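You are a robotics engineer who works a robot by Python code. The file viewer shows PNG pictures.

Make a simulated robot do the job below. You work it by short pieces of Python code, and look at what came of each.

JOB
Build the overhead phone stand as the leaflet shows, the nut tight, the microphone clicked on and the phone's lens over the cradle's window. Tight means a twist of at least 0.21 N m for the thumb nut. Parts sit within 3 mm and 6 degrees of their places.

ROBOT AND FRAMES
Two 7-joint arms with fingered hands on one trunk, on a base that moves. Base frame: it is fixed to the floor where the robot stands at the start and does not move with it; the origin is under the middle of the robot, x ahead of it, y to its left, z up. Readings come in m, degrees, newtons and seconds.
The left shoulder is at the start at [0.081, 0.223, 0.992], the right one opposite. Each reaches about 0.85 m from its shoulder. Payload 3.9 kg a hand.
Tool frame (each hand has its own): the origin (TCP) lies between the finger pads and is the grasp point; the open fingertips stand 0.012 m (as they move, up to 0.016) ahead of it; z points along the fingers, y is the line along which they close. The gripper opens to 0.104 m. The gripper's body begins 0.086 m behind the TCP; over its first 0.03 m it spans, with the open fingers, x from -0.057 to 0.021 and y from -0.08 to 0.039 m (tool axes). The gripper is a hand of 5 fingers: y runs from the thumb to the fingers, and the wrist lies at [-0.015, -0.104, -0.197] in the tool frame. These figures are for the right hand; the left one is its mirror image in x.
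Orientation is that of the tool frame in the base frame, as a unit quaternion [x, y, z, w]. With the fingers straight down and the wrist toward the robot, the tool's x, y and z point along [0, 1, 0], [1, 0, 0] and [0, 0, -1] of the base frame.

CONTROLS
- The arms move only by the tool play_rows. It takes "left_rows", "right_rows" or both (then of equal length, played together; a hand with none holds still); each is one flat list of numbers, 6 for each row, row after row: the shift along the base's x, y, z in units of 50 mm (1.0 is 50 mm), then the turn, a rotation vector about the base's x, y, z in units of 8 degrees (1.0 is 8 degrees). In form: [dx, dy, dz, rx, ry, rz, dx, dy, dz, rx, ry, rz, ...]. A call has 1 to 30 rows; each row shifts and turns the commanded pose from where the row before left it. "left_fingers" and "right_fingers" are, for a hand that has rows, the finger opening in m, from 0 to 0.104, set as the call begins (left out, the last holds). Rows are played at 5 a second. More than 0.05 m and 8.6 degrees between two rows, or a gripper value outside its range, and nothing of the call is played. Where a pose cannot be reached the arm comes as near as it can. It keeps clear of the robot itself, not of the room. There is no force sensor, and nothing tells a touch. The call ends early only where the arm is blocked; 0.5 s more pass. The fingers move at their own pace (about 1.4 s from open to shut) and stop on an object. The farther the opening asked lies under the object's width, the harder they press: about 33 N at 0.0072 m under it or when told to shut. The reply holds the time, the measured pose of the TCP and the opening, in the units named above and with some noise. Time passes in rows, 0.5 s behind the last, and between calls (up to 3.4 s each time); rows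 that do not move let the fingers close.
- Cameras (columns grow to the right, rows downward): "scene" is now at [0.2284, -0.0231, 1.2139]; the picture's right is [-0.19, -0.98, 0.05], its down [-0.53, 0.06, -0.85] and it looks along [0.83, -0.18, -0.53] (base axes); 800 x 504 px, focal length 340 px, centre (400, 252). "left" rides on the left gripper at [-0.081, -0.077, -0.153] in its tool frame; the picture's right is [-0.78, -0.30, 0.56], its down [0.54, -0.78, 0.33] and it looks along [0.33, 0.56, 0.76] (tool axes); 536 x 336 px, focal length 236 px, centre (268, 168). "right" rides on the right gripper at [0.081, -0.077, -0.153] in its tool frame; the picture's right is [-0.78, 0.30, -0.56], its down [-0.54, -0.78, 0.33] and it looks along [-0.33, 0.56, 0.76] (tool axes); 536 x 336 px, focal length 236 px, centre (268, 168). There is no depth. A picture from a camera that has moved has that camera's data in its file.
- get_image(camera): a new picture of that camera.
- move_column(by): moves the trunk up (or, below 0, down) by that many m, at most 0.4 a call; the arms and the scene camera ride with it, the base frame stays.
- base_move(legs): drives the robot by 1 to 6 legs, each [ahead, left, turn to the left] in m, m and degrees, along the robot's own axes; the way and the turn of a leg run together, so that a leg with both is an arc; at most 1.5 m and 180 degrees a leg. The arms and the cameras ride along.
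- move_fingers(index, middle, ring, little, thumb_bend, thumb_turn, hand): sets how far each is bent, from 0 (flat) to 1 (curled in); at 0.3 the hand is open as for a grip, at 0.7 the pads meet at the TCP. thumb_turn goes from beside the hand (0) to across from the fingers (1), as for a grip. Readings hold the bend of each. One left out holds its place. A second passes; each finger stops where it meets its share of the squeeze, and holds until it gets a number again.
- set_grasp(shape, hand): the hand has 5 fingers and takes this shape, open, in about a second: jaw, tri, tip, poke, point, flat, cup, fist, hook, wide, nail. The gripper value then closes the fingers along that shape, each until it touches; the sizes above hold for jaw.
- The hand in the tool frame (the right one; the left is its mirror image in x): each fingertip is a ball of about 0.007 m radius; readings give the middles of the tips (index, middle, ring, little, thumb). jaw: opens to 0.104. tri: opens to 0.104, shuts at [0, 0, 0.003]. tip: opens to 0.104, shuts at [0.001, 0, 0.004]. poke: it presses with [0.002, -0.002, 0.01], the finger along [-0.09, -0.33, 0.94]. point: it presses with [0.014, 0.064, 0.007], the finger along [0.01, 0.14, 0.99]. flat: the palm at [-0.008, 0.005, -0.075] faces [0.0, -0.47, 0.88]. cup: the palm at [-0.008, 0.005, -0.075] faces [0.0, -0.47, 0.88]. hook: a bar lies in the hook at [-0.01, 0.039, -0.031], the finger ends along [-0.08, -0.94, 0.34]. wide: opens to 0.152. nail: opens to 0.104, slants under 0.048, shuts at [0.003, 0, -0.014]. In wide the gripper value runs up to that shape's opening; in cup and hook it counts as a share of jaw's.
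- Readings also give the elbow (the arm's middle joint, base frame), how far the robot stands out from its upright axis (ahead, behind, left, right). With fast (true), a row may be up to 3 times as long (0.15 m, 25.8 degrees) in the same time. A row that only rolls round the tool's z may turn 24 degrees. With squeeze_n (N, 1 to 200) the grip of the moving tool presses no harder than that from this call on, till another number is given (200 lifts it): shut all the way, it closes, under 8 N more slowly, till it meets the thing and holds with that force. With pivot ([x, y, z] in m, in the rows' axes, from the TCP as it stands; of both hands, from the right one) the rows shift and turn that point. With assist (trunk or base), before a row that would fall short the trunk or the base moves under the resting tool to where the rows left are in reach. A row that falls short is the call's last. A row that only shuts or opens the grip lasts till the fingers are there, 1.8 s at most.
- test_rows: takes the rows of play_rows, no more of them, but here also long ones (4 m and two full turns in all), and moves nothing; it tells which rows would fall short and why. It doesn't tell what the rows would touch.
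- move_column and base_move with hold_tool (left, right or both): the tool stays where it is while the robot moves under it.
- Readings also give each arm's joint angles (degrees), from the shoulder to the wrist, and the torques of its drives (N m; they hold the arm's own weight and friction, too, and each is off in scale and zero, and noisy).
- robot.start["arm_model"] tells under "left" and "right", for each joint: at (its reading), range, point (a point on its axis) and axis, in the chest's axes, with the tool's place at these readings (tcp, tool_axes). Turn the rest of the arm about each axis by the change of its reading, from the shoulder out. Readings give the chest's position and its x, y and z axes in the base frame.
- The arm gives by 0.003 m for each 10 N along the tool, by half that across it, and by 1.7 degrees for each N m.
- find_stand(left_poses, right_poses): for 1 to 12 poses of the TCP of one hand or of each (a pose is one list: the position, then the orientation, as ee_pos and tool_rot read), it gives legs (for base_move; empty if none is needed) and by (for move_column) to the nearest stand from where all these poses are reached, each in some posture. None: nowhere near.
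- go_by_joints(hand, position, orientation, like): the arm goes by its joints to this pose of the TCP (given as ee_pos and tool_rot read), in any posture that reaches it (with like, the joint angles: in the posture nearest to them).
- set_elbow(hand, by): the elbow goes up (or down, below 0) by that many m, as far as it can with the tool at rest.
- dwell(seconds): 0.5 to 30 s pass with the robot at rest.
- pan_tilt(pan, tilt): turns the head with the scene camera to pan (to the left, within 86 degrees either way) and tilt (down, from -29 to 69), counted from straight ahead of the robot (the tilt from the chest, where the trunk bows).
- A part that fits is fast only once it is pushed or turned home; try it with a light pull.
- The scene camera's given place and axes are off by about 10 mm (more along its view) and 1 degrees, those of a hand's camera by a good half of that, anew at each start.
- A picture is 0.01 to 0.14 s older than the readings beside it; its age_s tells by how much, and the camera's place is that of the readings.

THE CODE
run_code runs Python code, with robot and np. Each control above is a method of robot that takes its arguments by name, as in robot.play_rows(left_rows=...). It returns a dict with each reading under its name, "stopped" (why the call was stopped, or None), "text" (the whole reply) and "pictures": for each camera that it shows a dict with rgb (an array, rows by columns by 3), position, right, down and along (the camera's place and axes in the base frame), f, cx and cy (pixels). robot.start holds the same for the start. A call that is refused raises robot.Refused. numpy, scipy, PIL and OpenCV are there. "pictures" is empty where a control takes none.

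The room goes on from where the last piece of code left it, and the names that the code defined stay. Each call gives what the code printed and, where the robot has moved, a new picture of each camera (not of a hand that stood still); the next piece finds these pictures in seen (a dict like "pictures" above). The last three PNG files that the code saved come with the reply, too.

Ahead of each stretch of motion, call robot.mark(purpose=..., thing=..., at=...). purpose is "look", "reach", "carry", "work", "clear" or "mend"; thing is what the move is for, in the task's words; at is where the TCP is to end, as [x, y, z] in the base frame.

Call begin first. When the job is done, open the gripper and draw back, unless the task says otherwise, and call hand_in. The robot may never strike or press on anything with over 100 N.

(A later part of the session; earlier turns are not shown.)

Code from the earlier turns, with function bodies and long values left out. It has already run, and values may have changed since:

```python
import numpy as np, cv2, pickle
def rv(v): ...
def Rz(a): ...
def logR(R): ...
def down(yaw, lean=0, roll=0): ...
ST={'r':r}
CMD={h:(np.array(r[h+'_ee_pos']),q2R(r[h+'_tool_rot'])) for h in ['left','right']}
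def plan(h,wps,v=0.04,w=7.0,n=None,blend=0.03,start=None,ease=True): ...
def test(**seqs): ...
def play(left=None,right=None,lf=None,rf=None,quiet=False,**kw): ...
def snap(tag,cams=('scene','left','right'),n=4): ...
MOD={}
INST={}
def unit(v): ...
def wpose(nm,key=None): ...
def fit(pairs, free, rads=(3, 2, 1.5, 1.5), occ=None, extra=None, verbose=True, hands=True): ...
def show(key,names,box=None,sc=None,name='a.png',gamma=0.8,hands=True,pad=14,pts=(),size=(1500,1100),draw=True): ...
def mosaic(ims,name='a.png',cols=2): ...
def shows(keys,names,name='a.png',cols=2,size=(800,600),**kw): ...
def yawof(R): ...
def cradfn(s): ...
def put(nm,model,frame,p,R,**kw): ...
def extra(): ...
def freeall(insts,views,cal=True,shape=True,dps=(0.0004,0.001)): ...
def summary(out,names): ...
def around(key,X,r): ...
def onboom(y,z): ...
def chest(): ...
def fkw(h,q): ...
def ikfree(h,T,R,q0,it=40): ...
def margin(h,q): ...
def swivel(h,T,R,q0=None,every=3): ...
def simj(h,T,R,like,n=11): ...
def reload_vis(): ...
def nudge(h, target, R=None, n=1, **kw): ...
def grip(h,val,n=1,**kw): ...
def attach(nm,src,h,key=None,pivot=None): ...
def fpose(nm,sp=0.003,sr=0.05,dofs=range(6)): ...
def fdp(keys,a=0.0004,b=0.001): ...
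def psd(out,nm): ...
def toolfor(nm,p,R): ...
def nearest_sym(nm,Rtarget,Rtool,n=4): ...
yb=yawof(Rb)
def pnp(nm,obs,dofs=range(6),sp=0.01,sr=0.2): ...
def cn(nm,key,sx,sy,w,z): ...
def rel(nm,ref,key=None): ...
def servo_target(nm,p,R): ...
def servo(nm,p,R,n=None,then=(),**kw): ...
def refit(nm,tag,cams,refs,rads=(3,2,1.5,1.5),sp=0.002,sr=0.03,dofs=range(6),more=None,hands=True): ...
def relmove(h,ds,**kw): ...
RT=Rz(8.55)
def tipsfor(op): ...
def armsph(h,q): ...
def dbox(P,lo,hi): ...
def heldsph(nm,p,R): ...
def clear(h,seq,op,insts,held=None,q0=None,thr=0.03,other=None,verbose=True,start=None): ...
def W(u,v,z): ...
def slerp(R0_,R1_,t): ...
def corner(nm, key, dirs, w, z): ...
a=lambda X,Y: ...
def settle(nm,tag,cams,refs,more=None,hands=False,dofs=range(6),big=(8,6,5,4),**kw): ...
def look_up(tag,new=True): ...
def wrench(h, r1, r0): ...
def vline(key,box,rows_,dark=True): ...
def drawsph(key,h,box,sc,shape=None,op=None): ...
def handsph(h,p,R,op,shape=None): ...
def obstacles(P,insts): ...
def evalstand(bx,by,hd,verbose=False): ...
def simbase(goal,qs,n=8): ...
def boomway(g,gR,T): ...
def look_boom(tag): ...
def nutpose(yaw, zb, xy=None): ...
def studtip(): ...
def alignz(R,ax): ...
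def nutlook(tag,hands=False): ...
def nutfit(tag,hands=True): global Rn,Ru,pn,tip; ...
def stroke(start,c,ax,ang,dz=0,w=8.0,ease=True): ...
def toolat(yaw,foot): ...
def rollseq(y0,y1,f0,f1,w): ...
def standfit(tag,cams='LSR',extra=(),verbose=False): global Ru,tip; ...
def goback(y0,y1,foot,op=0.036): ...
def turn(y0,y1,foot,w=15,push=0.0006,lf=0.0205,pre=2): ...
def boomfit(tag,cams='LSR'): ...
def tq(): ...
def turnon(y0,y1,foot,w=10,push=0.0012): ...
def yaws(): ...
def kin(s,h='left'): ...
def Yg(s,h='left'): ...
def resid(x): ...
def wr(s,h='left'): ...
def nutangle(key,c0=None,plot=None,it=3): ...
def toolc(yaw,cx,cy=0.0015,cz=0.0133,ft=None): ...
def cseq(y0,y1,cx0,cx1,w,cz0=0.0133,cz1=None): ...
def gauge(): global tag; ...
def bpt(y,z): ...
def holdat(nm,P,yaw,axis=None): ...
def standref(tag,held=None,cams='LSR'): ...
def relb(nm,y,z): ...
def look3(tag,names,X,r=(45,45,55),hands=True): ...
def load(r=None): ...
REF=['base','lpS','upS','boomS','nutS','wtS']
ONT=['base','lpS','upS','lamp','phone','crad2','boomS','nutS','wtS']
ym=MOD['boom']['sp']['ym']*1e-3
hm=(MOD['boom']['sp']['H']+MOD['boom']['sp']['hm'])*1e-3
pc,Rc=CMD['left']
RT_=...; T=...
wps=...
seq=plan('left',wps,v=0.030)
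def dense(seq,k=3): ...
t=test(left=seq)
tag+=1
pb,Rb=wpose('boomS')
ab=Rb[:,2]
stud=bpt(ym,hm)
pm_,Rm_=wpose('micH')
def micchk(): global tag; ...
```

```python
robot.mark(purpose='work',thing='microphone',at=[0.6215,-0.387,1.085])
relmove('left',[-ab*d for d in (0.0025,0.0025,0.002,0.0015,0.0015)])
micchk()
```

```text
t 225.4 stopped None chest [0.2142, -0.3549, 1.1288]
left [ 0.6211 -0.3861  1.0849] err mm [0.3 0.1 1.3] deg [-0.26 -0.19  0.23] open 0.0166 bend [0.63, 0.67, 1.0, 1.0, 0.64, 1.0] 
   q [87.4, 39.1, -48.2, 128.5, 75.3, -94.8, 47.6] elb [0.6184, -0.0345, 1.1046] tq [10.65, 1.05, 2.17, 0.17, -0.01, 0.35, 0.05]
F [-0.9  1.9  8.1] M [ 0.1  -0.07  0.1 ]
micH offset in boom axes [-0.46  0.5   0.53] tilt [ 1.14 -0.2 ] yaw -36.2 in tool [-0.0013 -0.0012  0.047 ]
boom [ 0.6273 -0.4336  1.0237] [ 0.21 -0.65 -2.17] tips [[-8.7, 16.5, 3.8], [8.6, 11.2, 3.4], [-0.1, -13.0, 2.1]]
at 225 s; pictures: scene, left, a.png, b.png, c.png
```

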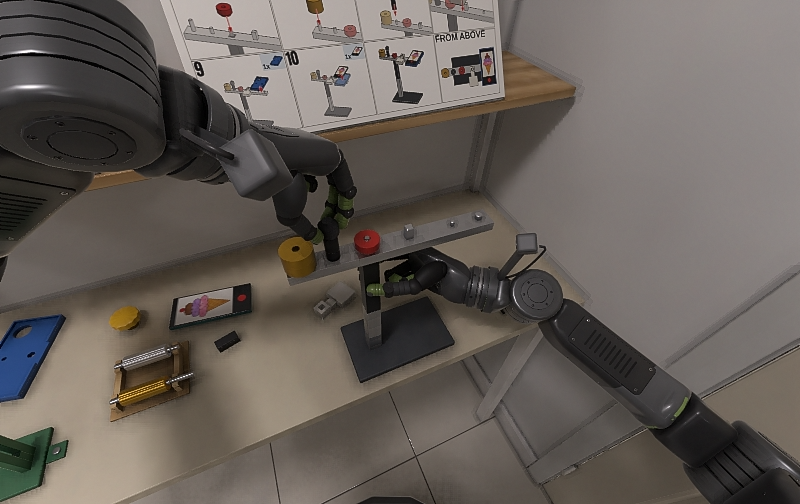

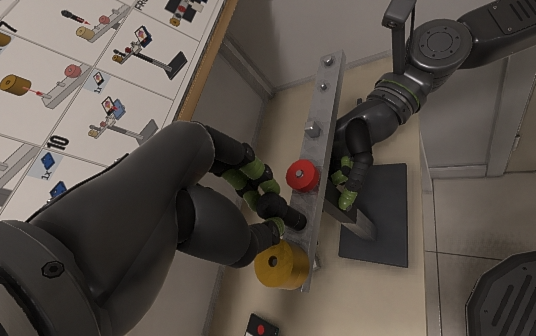

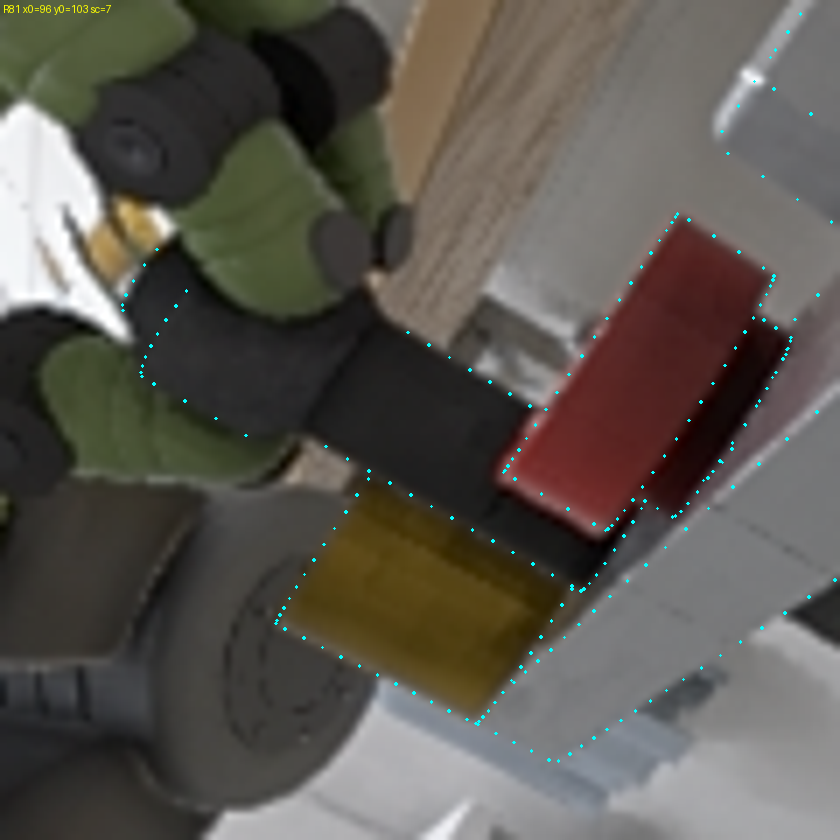

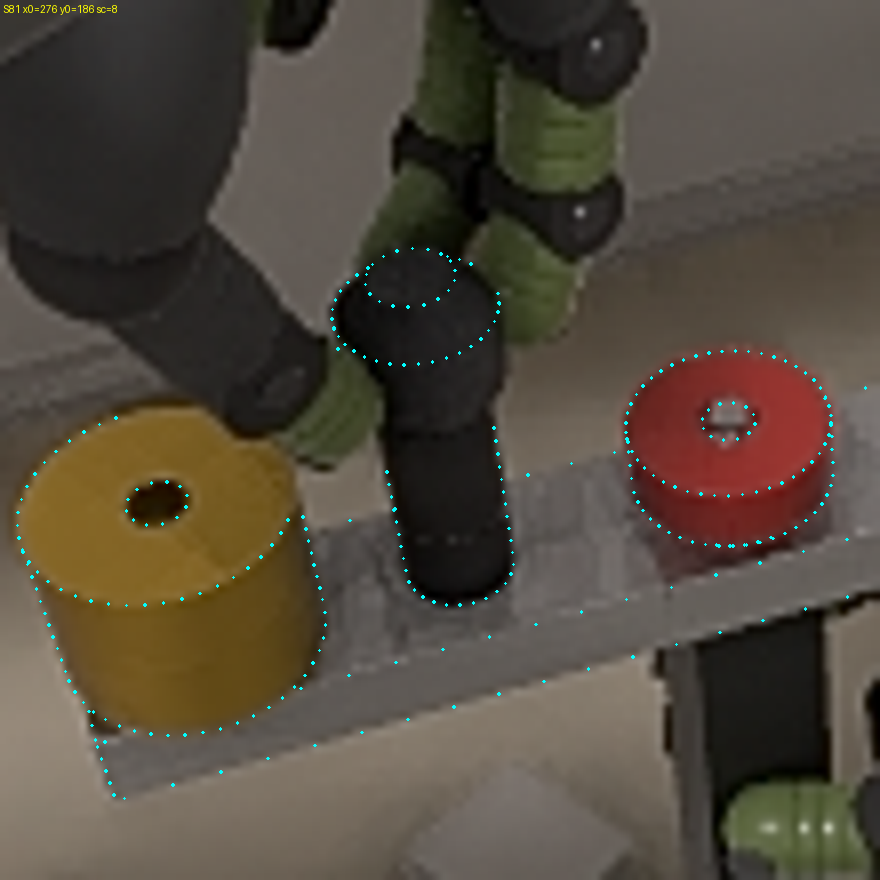

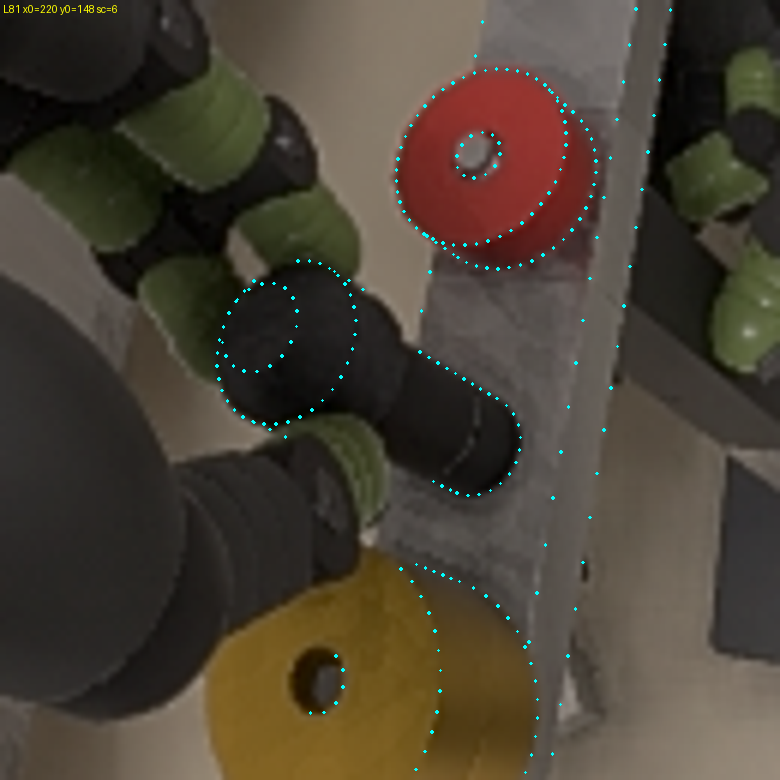

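```python
robot.mark(purpose='work',thing='microphone',at=[0.6215,-0.387,1.082])
relmove('left',[-ab*d for d in (0.0015,0.0015,0.0012)])
micchk()
```

```text
t 226.3 stopped None chest [0.2138, -0.3546, 1.1288]
left [ 0.6212 -0.3868  1.0852] err mm [ 0.4 -0.6  5.8] deg [-0.55 -0.42  0.12] open 0.0165 bend [0.63, 0.67, 1.0, 1.0, 0.64, 1.0] 
   q [87.1, 39.4, -48.2, 128.9, 75.0, -94.5, 47.7] elb [0.6183, -0.0339, 1.1036] tq [7.68, 0.91, -0.21, 0.2, 0.34, 0.05, -0.01]
F [-2.6  3.6 15.6] M [ 0.22 -0.15  0.22]
micH offset in boom axes [-0.29  0.38  0.62] tilt [ 0.75 -0.01] yaw -36.3 in tool [-0.0004 -0.0029  0.0474]
boom [ 0.6271 -0.4327  1.0237] [-0.2  -0.74 -2.17] tips [[-8.7, 16.5, 3.8], [8.6, 11.2, 3.4], [-0.1, -13.0, 2.1]]
at 226 s; pictures: scene, a.png, b.png, c.png
```

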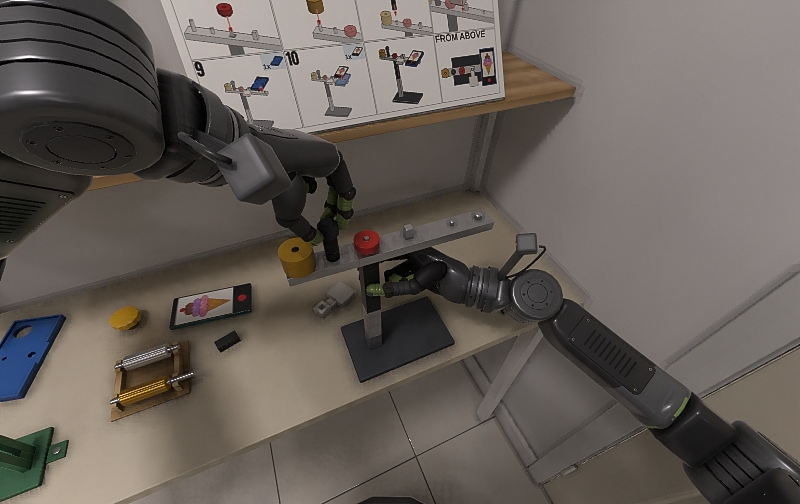

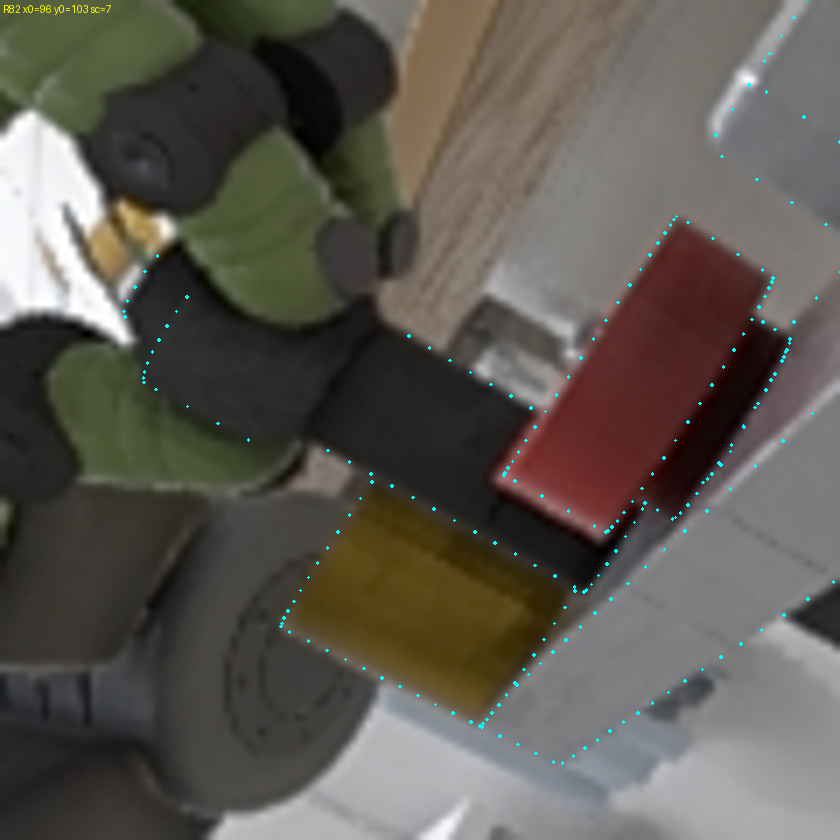

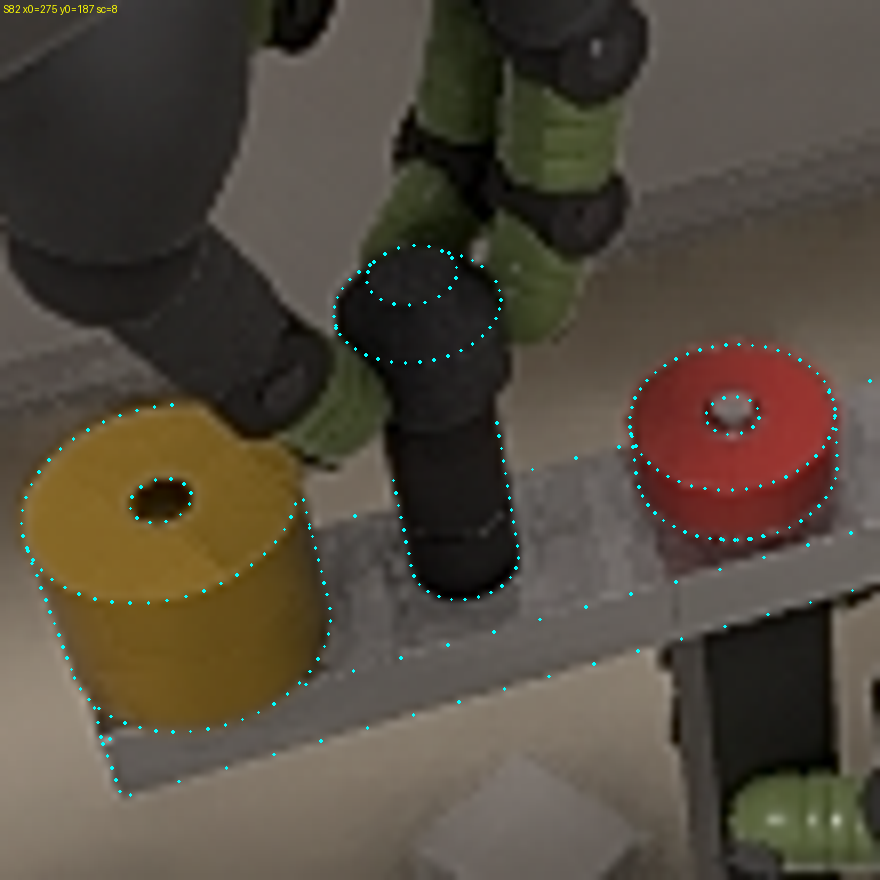

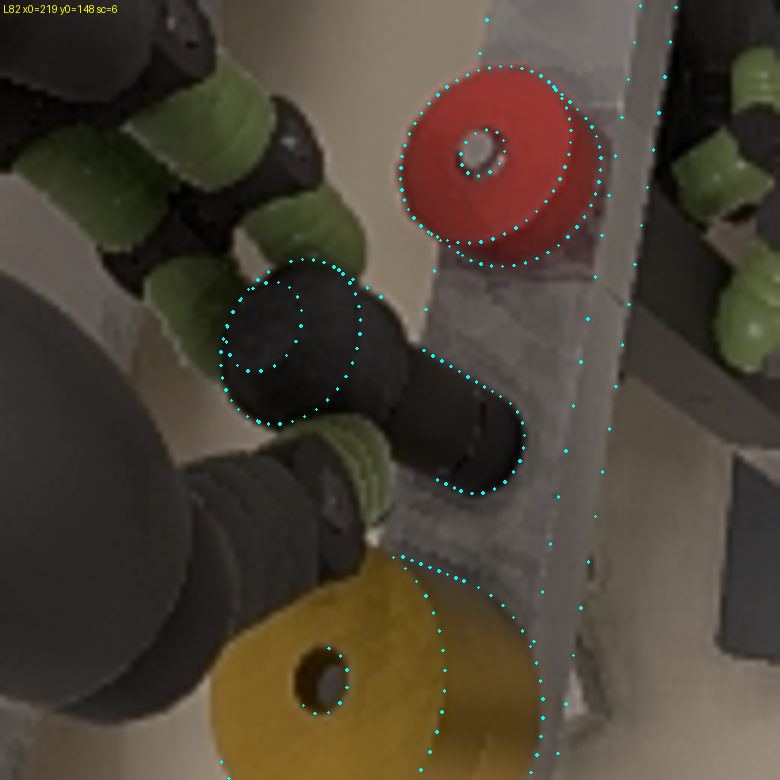

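```python
robot.mark(purpose='work',thing='microphone',at=[0.6215,-0.387,1.089])
relmove('left',[ab*d for d in (0.004,0.0035,0.0018,0.001)])
micchk()
```

```text
t 227.3 stopped None chest [0.2157, -0.3566, 1.1279]
left [ 0.6214 -0.3883  1.0873] err mm [ 0.7 -2.1 -2.4] deg [ 0.17 -0.04  0.12] open 0.0162 bend [0.63, 0.67, 1.0, 1.0, 0.64, 1.0] 
   q [87.8, 38.8, -48.2, 128.2, 75.7, -95.2, 47.6] elb [0.6208, -0.0378, 1.104] tq [14.58, 0.67, 5.45, -0.32, -0.77, 0.89, 0.15]
F [ 0.1  1.4 -2.3] M [-0.2   0.03 -0.12]
micH offset in boom axes [-0.39  0.48  0.58] tilt [ 0.75 -0.01] yaw -36.54 in tool [-0.0001 -0.002   0.049 ]
boom [ 0.628  -0.4341  1.0238] [ 0.45 -0.49 -1.92] tips [[-8.8, 17.1, 3.8], [8.6, 11.2, 3.4], [-0.1, -13.0, 2.1]]
at 227 s; pictures: scene, a.png, b.png, c.png
```

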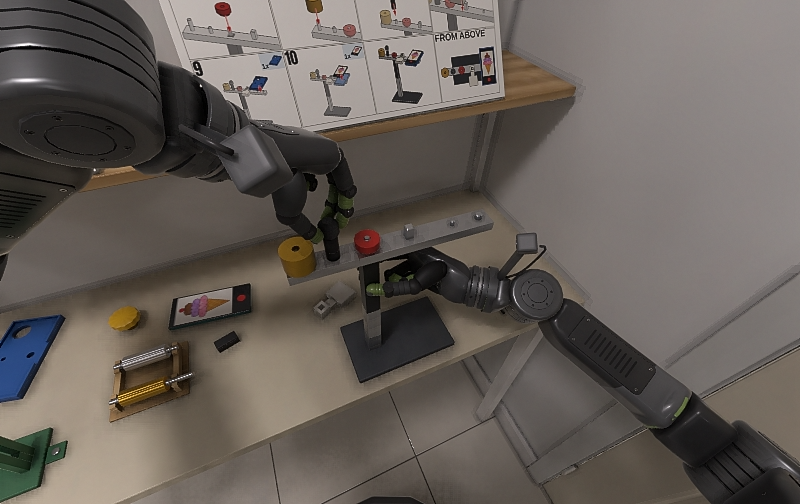

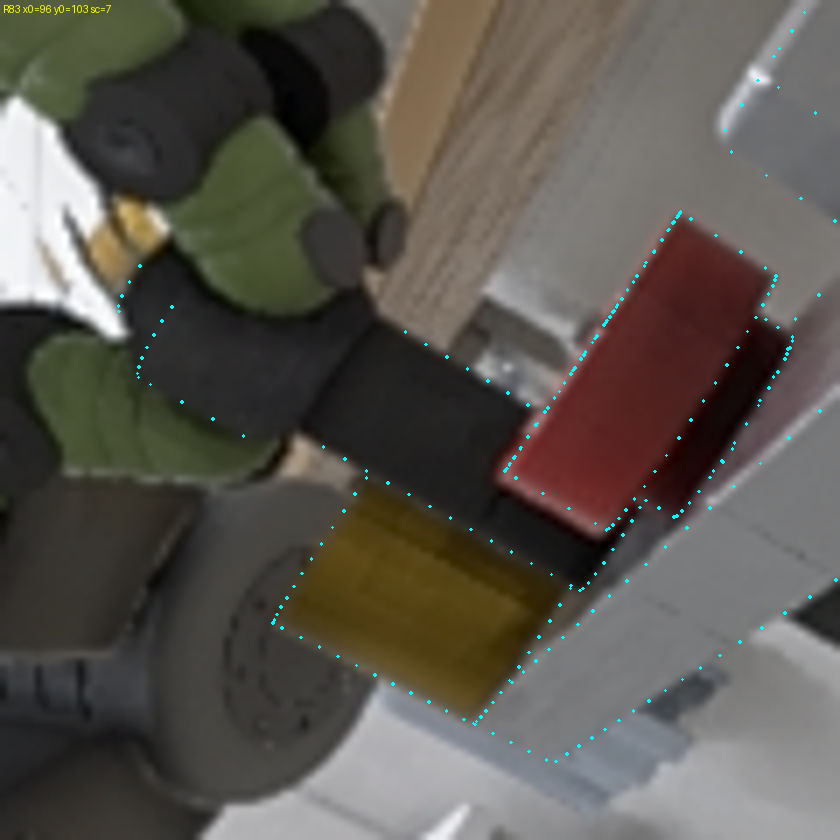

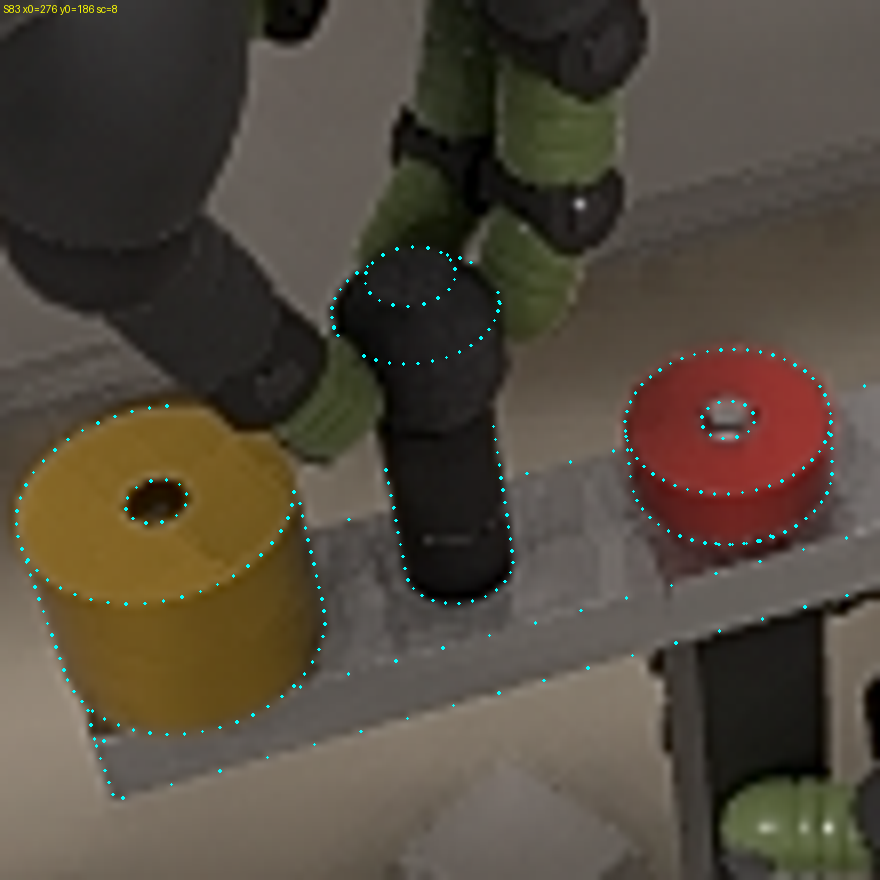

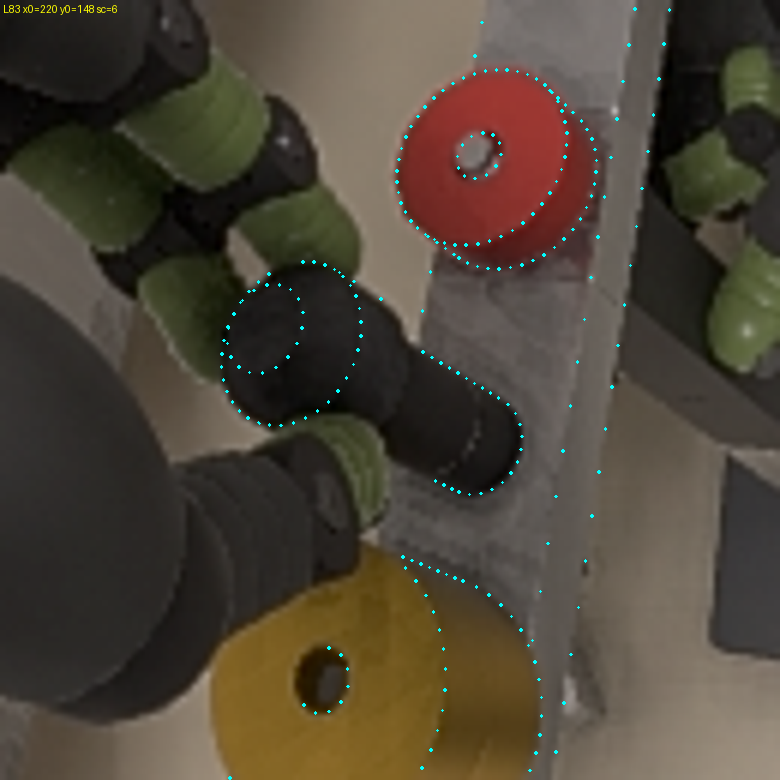

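```python
robot.mark(purpose='work',thing='microphone',at=[0.6215,-0.387,1.089])
relmove('left',[ab*0.0015+np.array([0.0002,-0.0004,0])])
micchk()
```

```text
t 228.0 stopped None chest [0.2158, -0.3566, 1.128]
left [ 0.6219 -0.3899  1.0887] err mm [ 1.  -3.3 -2.5] deg [ 0.06 -0.08  0.12] open 0.0164 bend [0.62, 0.66, 1.0, 1.0, 0.64, 1.0] 
   q [88.0, 38.6, -48.2, 128.1, 75.7, -95.4, 47.7] elb [0.622, -0.0369, 1.1077] tq [15.23, 1.0, 6.65, -0.52, -0.95, 1.08, 0.13]
F [-0.1 -0.1 -5.3] M [-0.04 -0.05  0.03]
micH offset in boom axes [-0.58  0.47  0.6 ] tilt [ 1.21 -0.  ] yaw -37.05 in tool [-0.     -0.0036  0.0488]
boom [ 0.6281 -0.4343  1.0248] [ 0.89 -0.44 -1.45] tips [[-8.0, 17.0, 3.3], [8.1, 13.9, 3.0], [-0.1, -13.0, 2.1]]
at 228 s; pictures: scene, a.png, b.png, c.png
```

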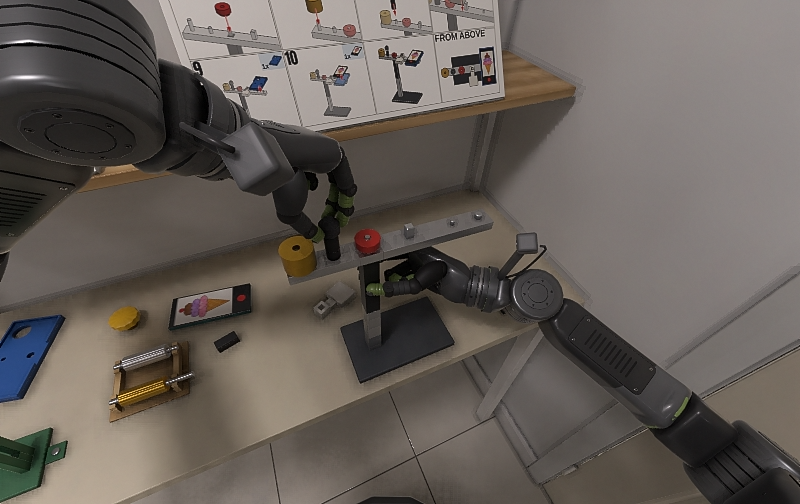

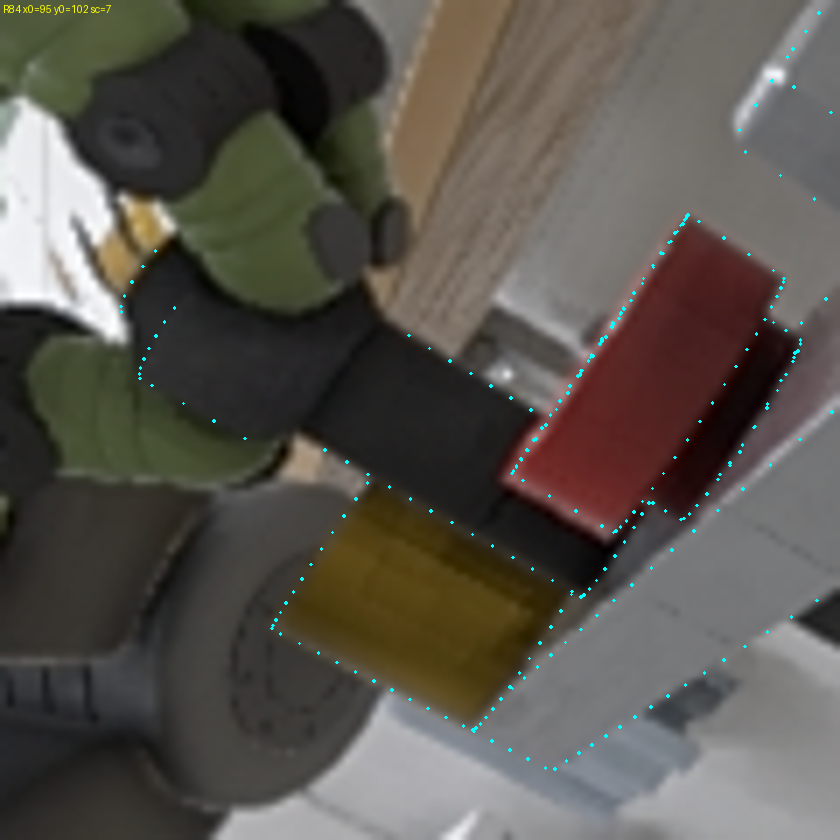

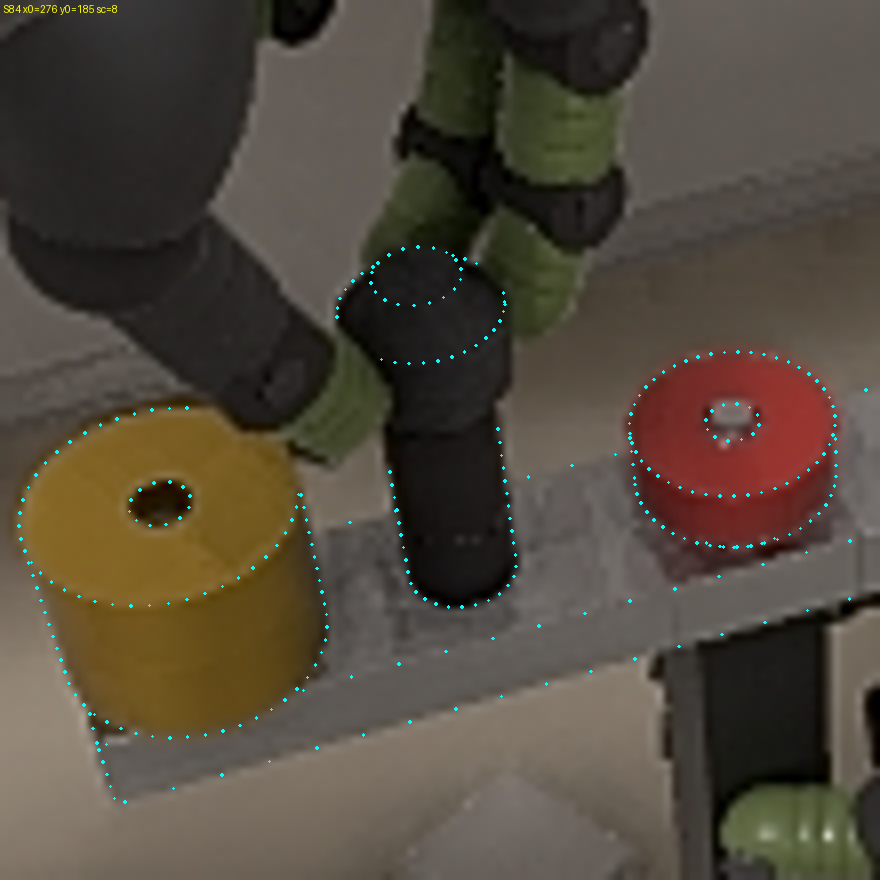

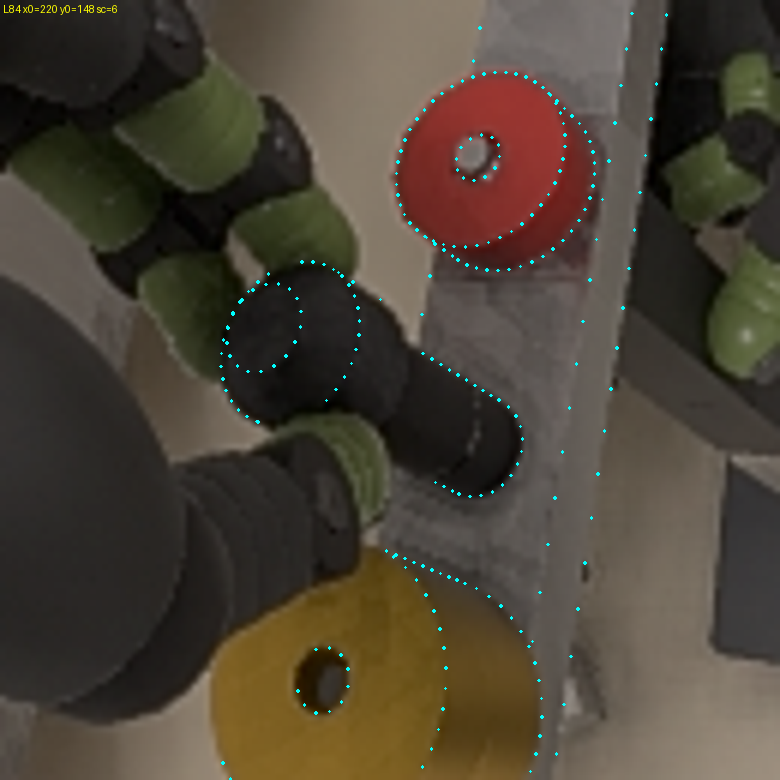

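```python
pb,Rb=wpose('boomS');p_,R_=wpose('micH');put('micS','mic','boomS',Rb.T@(p_-pb),Rb.T@R_);INST['micS']['pivot']=np.array([0,0,0.02])
REF=['base','lpS','upS','boomS','nutS','wtS','micS'];ONT=['base','lpS','upS','lamp','phone','crad2','boomS','nutS','wtS','micS']
print(MOD['lamp']['sp'],wpose('lamp'))
# right hand withdrawal
pr_,Rr_=CMD['right'];pr_=pr_+[0,0,0]
RW=W(0.44,-0.625,0.975)
seqR=[(pr_,Rr_)]*2+plan('right',[(W(0.553,-0.565,0.974),Rr_),(RW,Rr_)],v=0.025)
qR=clear('right',seqR,0.04,ONT,other=[('x',np.array([0,0,3.]),0.01)]);test(right=seqR)
otherR=handsph('right',RW,Rr_,0.04)+armsph('right',qR)
pl,Rl=wpose('lamp');yl_=np.degrees(np.arctan2(Rl[1,0],Rl[0,0]))
sl=MOD['lamp']['sp']
Rg=down(yl_-180);Pg=pl+Rl@[-0.029,0,0.0125];print(Pg,Pg@RT)
pc,Rc=CMD['left']
E2=W(0.65,-0.335,0.855)
seq1=[(pc,Rc)]*2+plan('left',[(pc+[0,0,0.028],Rc),(W(0.572,-0.36,1.125),down(-50)),(W(0.595,-0.32,1.0),down(-52)),(E2,Rg)],v=0.035)
q1=clear('left',seq1,0.036,ONT,other=otherR)
seq2=plan('left',[(W(0.678,-0.43,0.826),Rg),(Pg+[0,0,0.028],Rg),(Pg,Rg)],v=0.03,start=(E2,Rg))
q2=clear('left',seq2,0.096,ONT,q0=q1,other=otherR)
test(left=seq1+seq2)
```

```text
{'a': np.float64(22.048063758245792), 'ah': np.float64(19.7462298153731), 's': np.float64(10.555347810165811), 'nw': np.float64(17.66085254371466), 'nh': np.float64(11.50945818042748), 'x0': np.float64(30.5760773683741), 'x1': np.float64(69.22429146448738), 'W': np.float64(42.29685953061448), 'H': np.float64(14.64048352030715)} (array([ 0.7201, -0.3528,  0.7807]), array([[-0.5965, -0.8026,  0.    ],
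       [ 0.8026, -0.5965,  0.    ],
       [ 0.    ,  0.    ,  1.    ]]))
right 11 rows; joint margin (np.float64(26.0), np.int64(4), 10) end q [ 12.  55. -21. 118. 137. -43.  10.] elb [ 0.16 -0.85  0.94] 
   {'upS/tip': '7@2', 'upS/ttip': '9@0', 'upS/fing': '15@0', 'lpS/tip': '17@2', 'lpS/fing': '19@0', 'rwall/upper': '22@10', 'boomS/palm': '24@5', 'lpS/ttip': '25@0', 'boomS/fing': '25@5'}
11 rows: every row is in reach
right fingertips at the last pose, as now bent (base frame): [[0.542, -0.547, 0.984], [0.542, -0.547, 0.967], [0.534, -0.619, 0.95], [0.533, -0.623, 0.938], [0.512, -0.552, 0.976]]
[ 0.7374 -0.3761  0.7932] [ 0.6733 -0.4816  0.7932]
left 16 rows; joint margin (np.float64(10.0), np.int64(4), 10) end q [ 44.  70. -46. 123.  68. -58.  10.] elb [0.48 0.12 1.03] 
   {'micS/tip': '2@0', 'wtS/ttip': '9@0', 'micS/ttip': '11@0', 'micS/fing': '17@0', 'boomS/ttip': '18@0', 'shelf/upper': '22@2', 'leaf/upper': '26@2', 'nutS/tip': '28@0'}
left 8 rows; joint margin (np.float64(22.0), np.int64(4), 0) end q [ 50.  40. -55. 104.  50. -64.  15.] elb [ 0.55 -0.01  0.95] 
   {'table/ttip': '1@7', 'table/tip': '2@7', 'lamp/ttip': '6@7', 'lamp/tip': '7@7', 'boomS/cam': '11@4', 'lamp/fing': '11@7', 'table/fing': '17@7', 'boomS/wrist': '20@6', 'wtS/cam': '23@4', 'lamp/thumb': '23@7', 'wtS/wrist': '28@6', 'boomS/fore': '30@6'}
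24 rows: every row is in reach
left fingertips at the last pose, as now bent (base frame): [[0.742, -0.395, 0.788], [0.753, -0.382, 0.789], [0.756, -0.359, 0.857], [0.764, -0.35, 0.862], [0.73, -0.366, 0.79]]
at 228 s; pictures: scene
```

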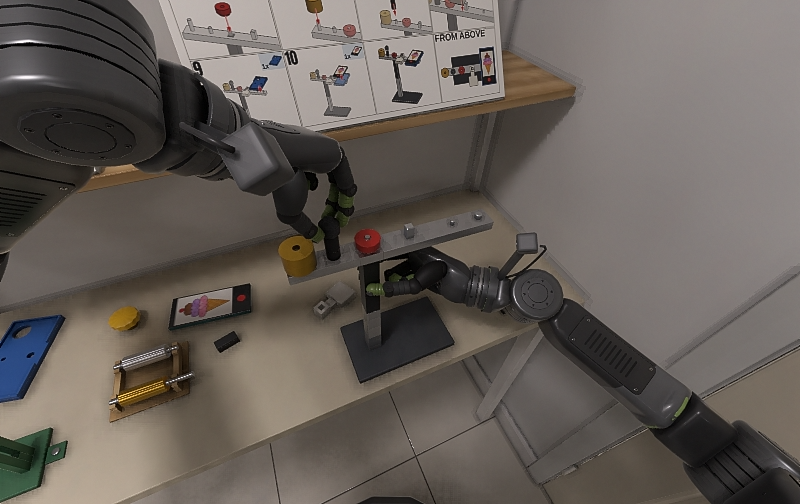

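```python
ylp=MOD['boom']['sp']['yl']*1e-3;hl=(MOD['boom']['sp']['H']+MOD['boom']['sp']['hl'])*1e-3
put('lampH','lamp','left',Rg.T@(pl-Pg),Rg.T@Rl);INST['lampH']['pivot']=np.array([-0.025,0,0.008])
ONT2=[x for x in ONT if x!='lamp']
for lean in [0]:
    T,RT_=toolfor('lampH',bpt(ylp,hl+0.006),Rb);T2,_=toolfor('lampH',bpt(ylp,0.0138),Rb);print(T@RT,np.degrees(np.arctan2(RT_[1,1],RT_[0,1])))
    wps=[(Pg+[0,0,0.022],Rg),(W(0.685,-0.42,0.822),Rg),(W(0.65,-0.33,0.86),down(-58)),(W(0.58,-0.31,1.0),down(-75)),(W(0.50,-0.34,1.125),down(-105)),(W(0.47,-0.50,1.125),down(-150)),(T+[0,0,0.025],RT_),(T,RT_),(T2,RT_)]
    seq=plan('left',wps,v=0.035,start=(Pg,Rg));q=clear('left',seq,0.075,ONT2,held='lampH',q0=q2,other=otherR)
    swivel('left',T,RT_,every=3)
    test(left=seq1[::3]+seq2[::2]+seq[::2]+[seq[-1]])
```

```text
[ 0.5257 -0.5777  1.0734] -172.84572523329913
left 27 rows; joint margin (np.float64(-5.0), np.int64(6), 24) end q [  88.    2.  -54.   69.  111. -119.  -75.] elb [ 0.63 -0.25  1.1 ] 
   {'boomS/held': '0@26', 'boomS/ttip': '1@26', 'boomS/cam': '15@1', 'table/held': '17@0', 'shelf/upper': '17@19', 'table/ttip': '17@0', 'table/tip': '18@0', 'boomS/wrist': '20@0', 'shelf/wrist': '21@5', 'leaf/upper': '22@19', 'boomS/thumb': '26@26', 'wtS/fore': '27@26', 'wtS/wrist': '28@0', 'wtS/cam': '28@1', 'shelf/fore': '29@19', 'micS/ttip': '29@21', 'nutS/held': '30@25'}
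   [  97.    4.  -64.   67.  122. -114.  -78.] m 1.0 j 6 elb [ 0.63 -0.23  1.15]
   [ 103.    7.  -76.   67.  131. -108.  -83.] m 7.0 j 6 elb [ 0.63 -0.22  1.18]
   [ 110.    7.  -88.   67.  140. -102.  -88.] m 13.0 j 6 elb [ 0.62 -0.21  1.21]
   [117.   7. -99.  67. 149. -98. -94.] m 15.0 j 5 elb [ 0.61 -0.21  1.25]
   [ 124.    5. -111.   67.  159.  -95. -101.] m 5.0 j 5 elb [ 0.6  -0.22  1.28]
25 rows: every row is in reach
left fingertips at the last pose, as now bent (base frame): [[0.589, -0.488, 1.045], [0.595, -0.504, 1.045], [0.613, -0.519, 1.113], [0.616, -0.531, 1.118], [0.619, -0.492, 1.047]]
at 228 s; pictures: scene
```

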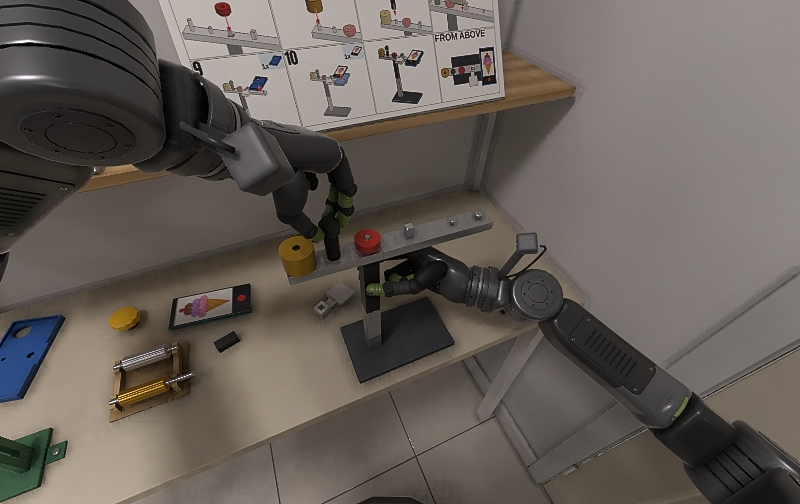

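```python
ab=wpose('boomS')[1][:,2]
robot.mark(purpose='work',thing='microphone',at=[0.6215,-0.387,1.085])
relmove('left',[-ab*0.003+np.array([-0.0002,0.0004,0]),-ab*0.002]);load()
pc,Rc=CMD['left'];pc1=pc+[0,0,0.001]
seq1=[(pc1,Rc)]*2+plan('left',[(pc+[0,0,0.03],Rc),(W(0.572,-0.36,1.125),down(-50)),(W(0.595,-0.32,1.0),down(-52)),(E2,Rg)],v=0.035,start=(pc1,Rc))
pr_,Rr_=CMD['right'];offR=pr_-np.array([0.6263,-0.4343,0.9724])
seqR=[(pr_,Rr_)]*2+plan('right',[(W(0.553,-0.567,0.974)+offR,Rr_),(W(0.445,-0.62,0.975)+offR,Rr_)],v=0.025)
t=test(left=seq1,right=seqR);assert 'every row is in reach' in t['text']
robot.mark(purpose='clear',thing='microphone and post',at=[float(x) for x in E2])
play(left=seq1,right=seqR,lf=0.036,rf=0.040)
snap(tag)
def standall(tag,cams='SR',held=None,verbose=True):
    keys=[c+str(tag) for c in cams]
    f=fpose('upS',0.001,0.01);f.update(fpose('lpS',0.0005,0.008,dofs=[3,4,5]));f.update(fpose('boomS',0.0003,0.004));f.update(fdp(keys))
    for rads in [(6,5,4,3),(3,2,1.5),(1.5,1.5)]:out=fit([(n,k) for k in keys for n in REF],f,rads=rads,occ=REF+([held] if held else []),verbose=verbose and rads[0]<2)
    pb,Rb=wpose('boomS');print('boom',pb,np.degrees(logR(Rb@Rz(yb).T)).round(2));yaws()
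standall(tag)
show('S%d'%tag,REF,box=(260,190,510,390),name='a.png');show('R%d'%tag,REF,box=(60,0,400,240),name='b.png');tag+=1
```

```text
t 228.8 stopped None chest [0.2152, -0.3563, 1.1281]
left [ 0.6199 -0.3884  1.0875] err mm [-0.8 -2.3  1.3] deg [-0.05 -0.11  0.12] open 0.0165 bend [0.62, 0.67, 1.0, 1.0, 0.64, 1.0] 
   q [87.6, 38.9, -48.2, 128.4, 75.4, -95.0, 47.7] elb [0.6175, -0.0368, 1.105] tq [12.23, 1.39, 4.42, -0.11, -0.34, 0.73, 0.07]
F [-0.7 -0.2  2.1] M [ 0.27 -0.16  0.24]
16 rows: every row is in reach
left fingertips at the last pose, as now bent (base frame): [[0.697, -0.254, 0.85], [0.708, -0.241, 0.851], [0.711, -0.218, 0.919], [0.719, -0.209, 0.924], [0.685, -0.225, 0.852]]
right fingertips at the last pose, as now bent (base frame): [[0.547, -0.542, 0.986], [0.547, -0.542, 0.969], [0.539, -0.614, 0.952], [0.537, -0.618, 0.94], [0.515, -0.548, 0.978]]
t 234.1 stopped None chest [0.214, -0.3564, 1.1295]
left [ 0.6924 -0.236   0.8554] err mm [-0.2 -1.4  0.4] deg [-0.04 -0.25 -0.01] open 0.0354 bend [0.56, 0.57, 0.95, 0.96, 0.56, 1.0] 
   q [43.9, 70.0, -46.6, 122.8, 68.0, -57.1, 9.9] elb [0.4811, 0.1139, 1.038] tq [9.99, 7.77, 6.02, 2.96, -0.01, 0.73, 0.07]
right [ 0.5319 -0.5491  0.9765] err mm [-0.7 -1.3 -1.2] deg [ 0.06 -0.05 -0.06] open 0.0392 bend [0.55, 0.55, 0.95, 0.96, 0.55, 1.0] 
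   q [13.4, 54.0, -22.0, 117.8, 135.4, -42.6, 11.2] elb [0.1702, -0.8473, 0.9338] tq [6.77, 7.57, 5.16, 4.75, 0.72, 0.08, -0.17]
base@S85:149/0.09 lpS@S85:44/0.25 upS@S85:59/0.20 boomS@S85:130/0.16 nutS@S85:61/0.21 wtS@S85:81/0.11 micS@S85:49/0.18 lpS@R85:9/0.07 upS@R85:44/0.11 boomS@R85:112/0.19 nutS@R85:46/0.17 wtS@R85:29/0.37 micS@R85:48/0.19
boom [ 0.627  -0.4296  1.0237] [-1.11 -0.79 -1.85]
{'base': -0.1, 'lpS': -0.25, 'upS': -0.67, 'boomS': -1.85}
at 234 s; pictures: scene, right, left, a.png, b.png
```

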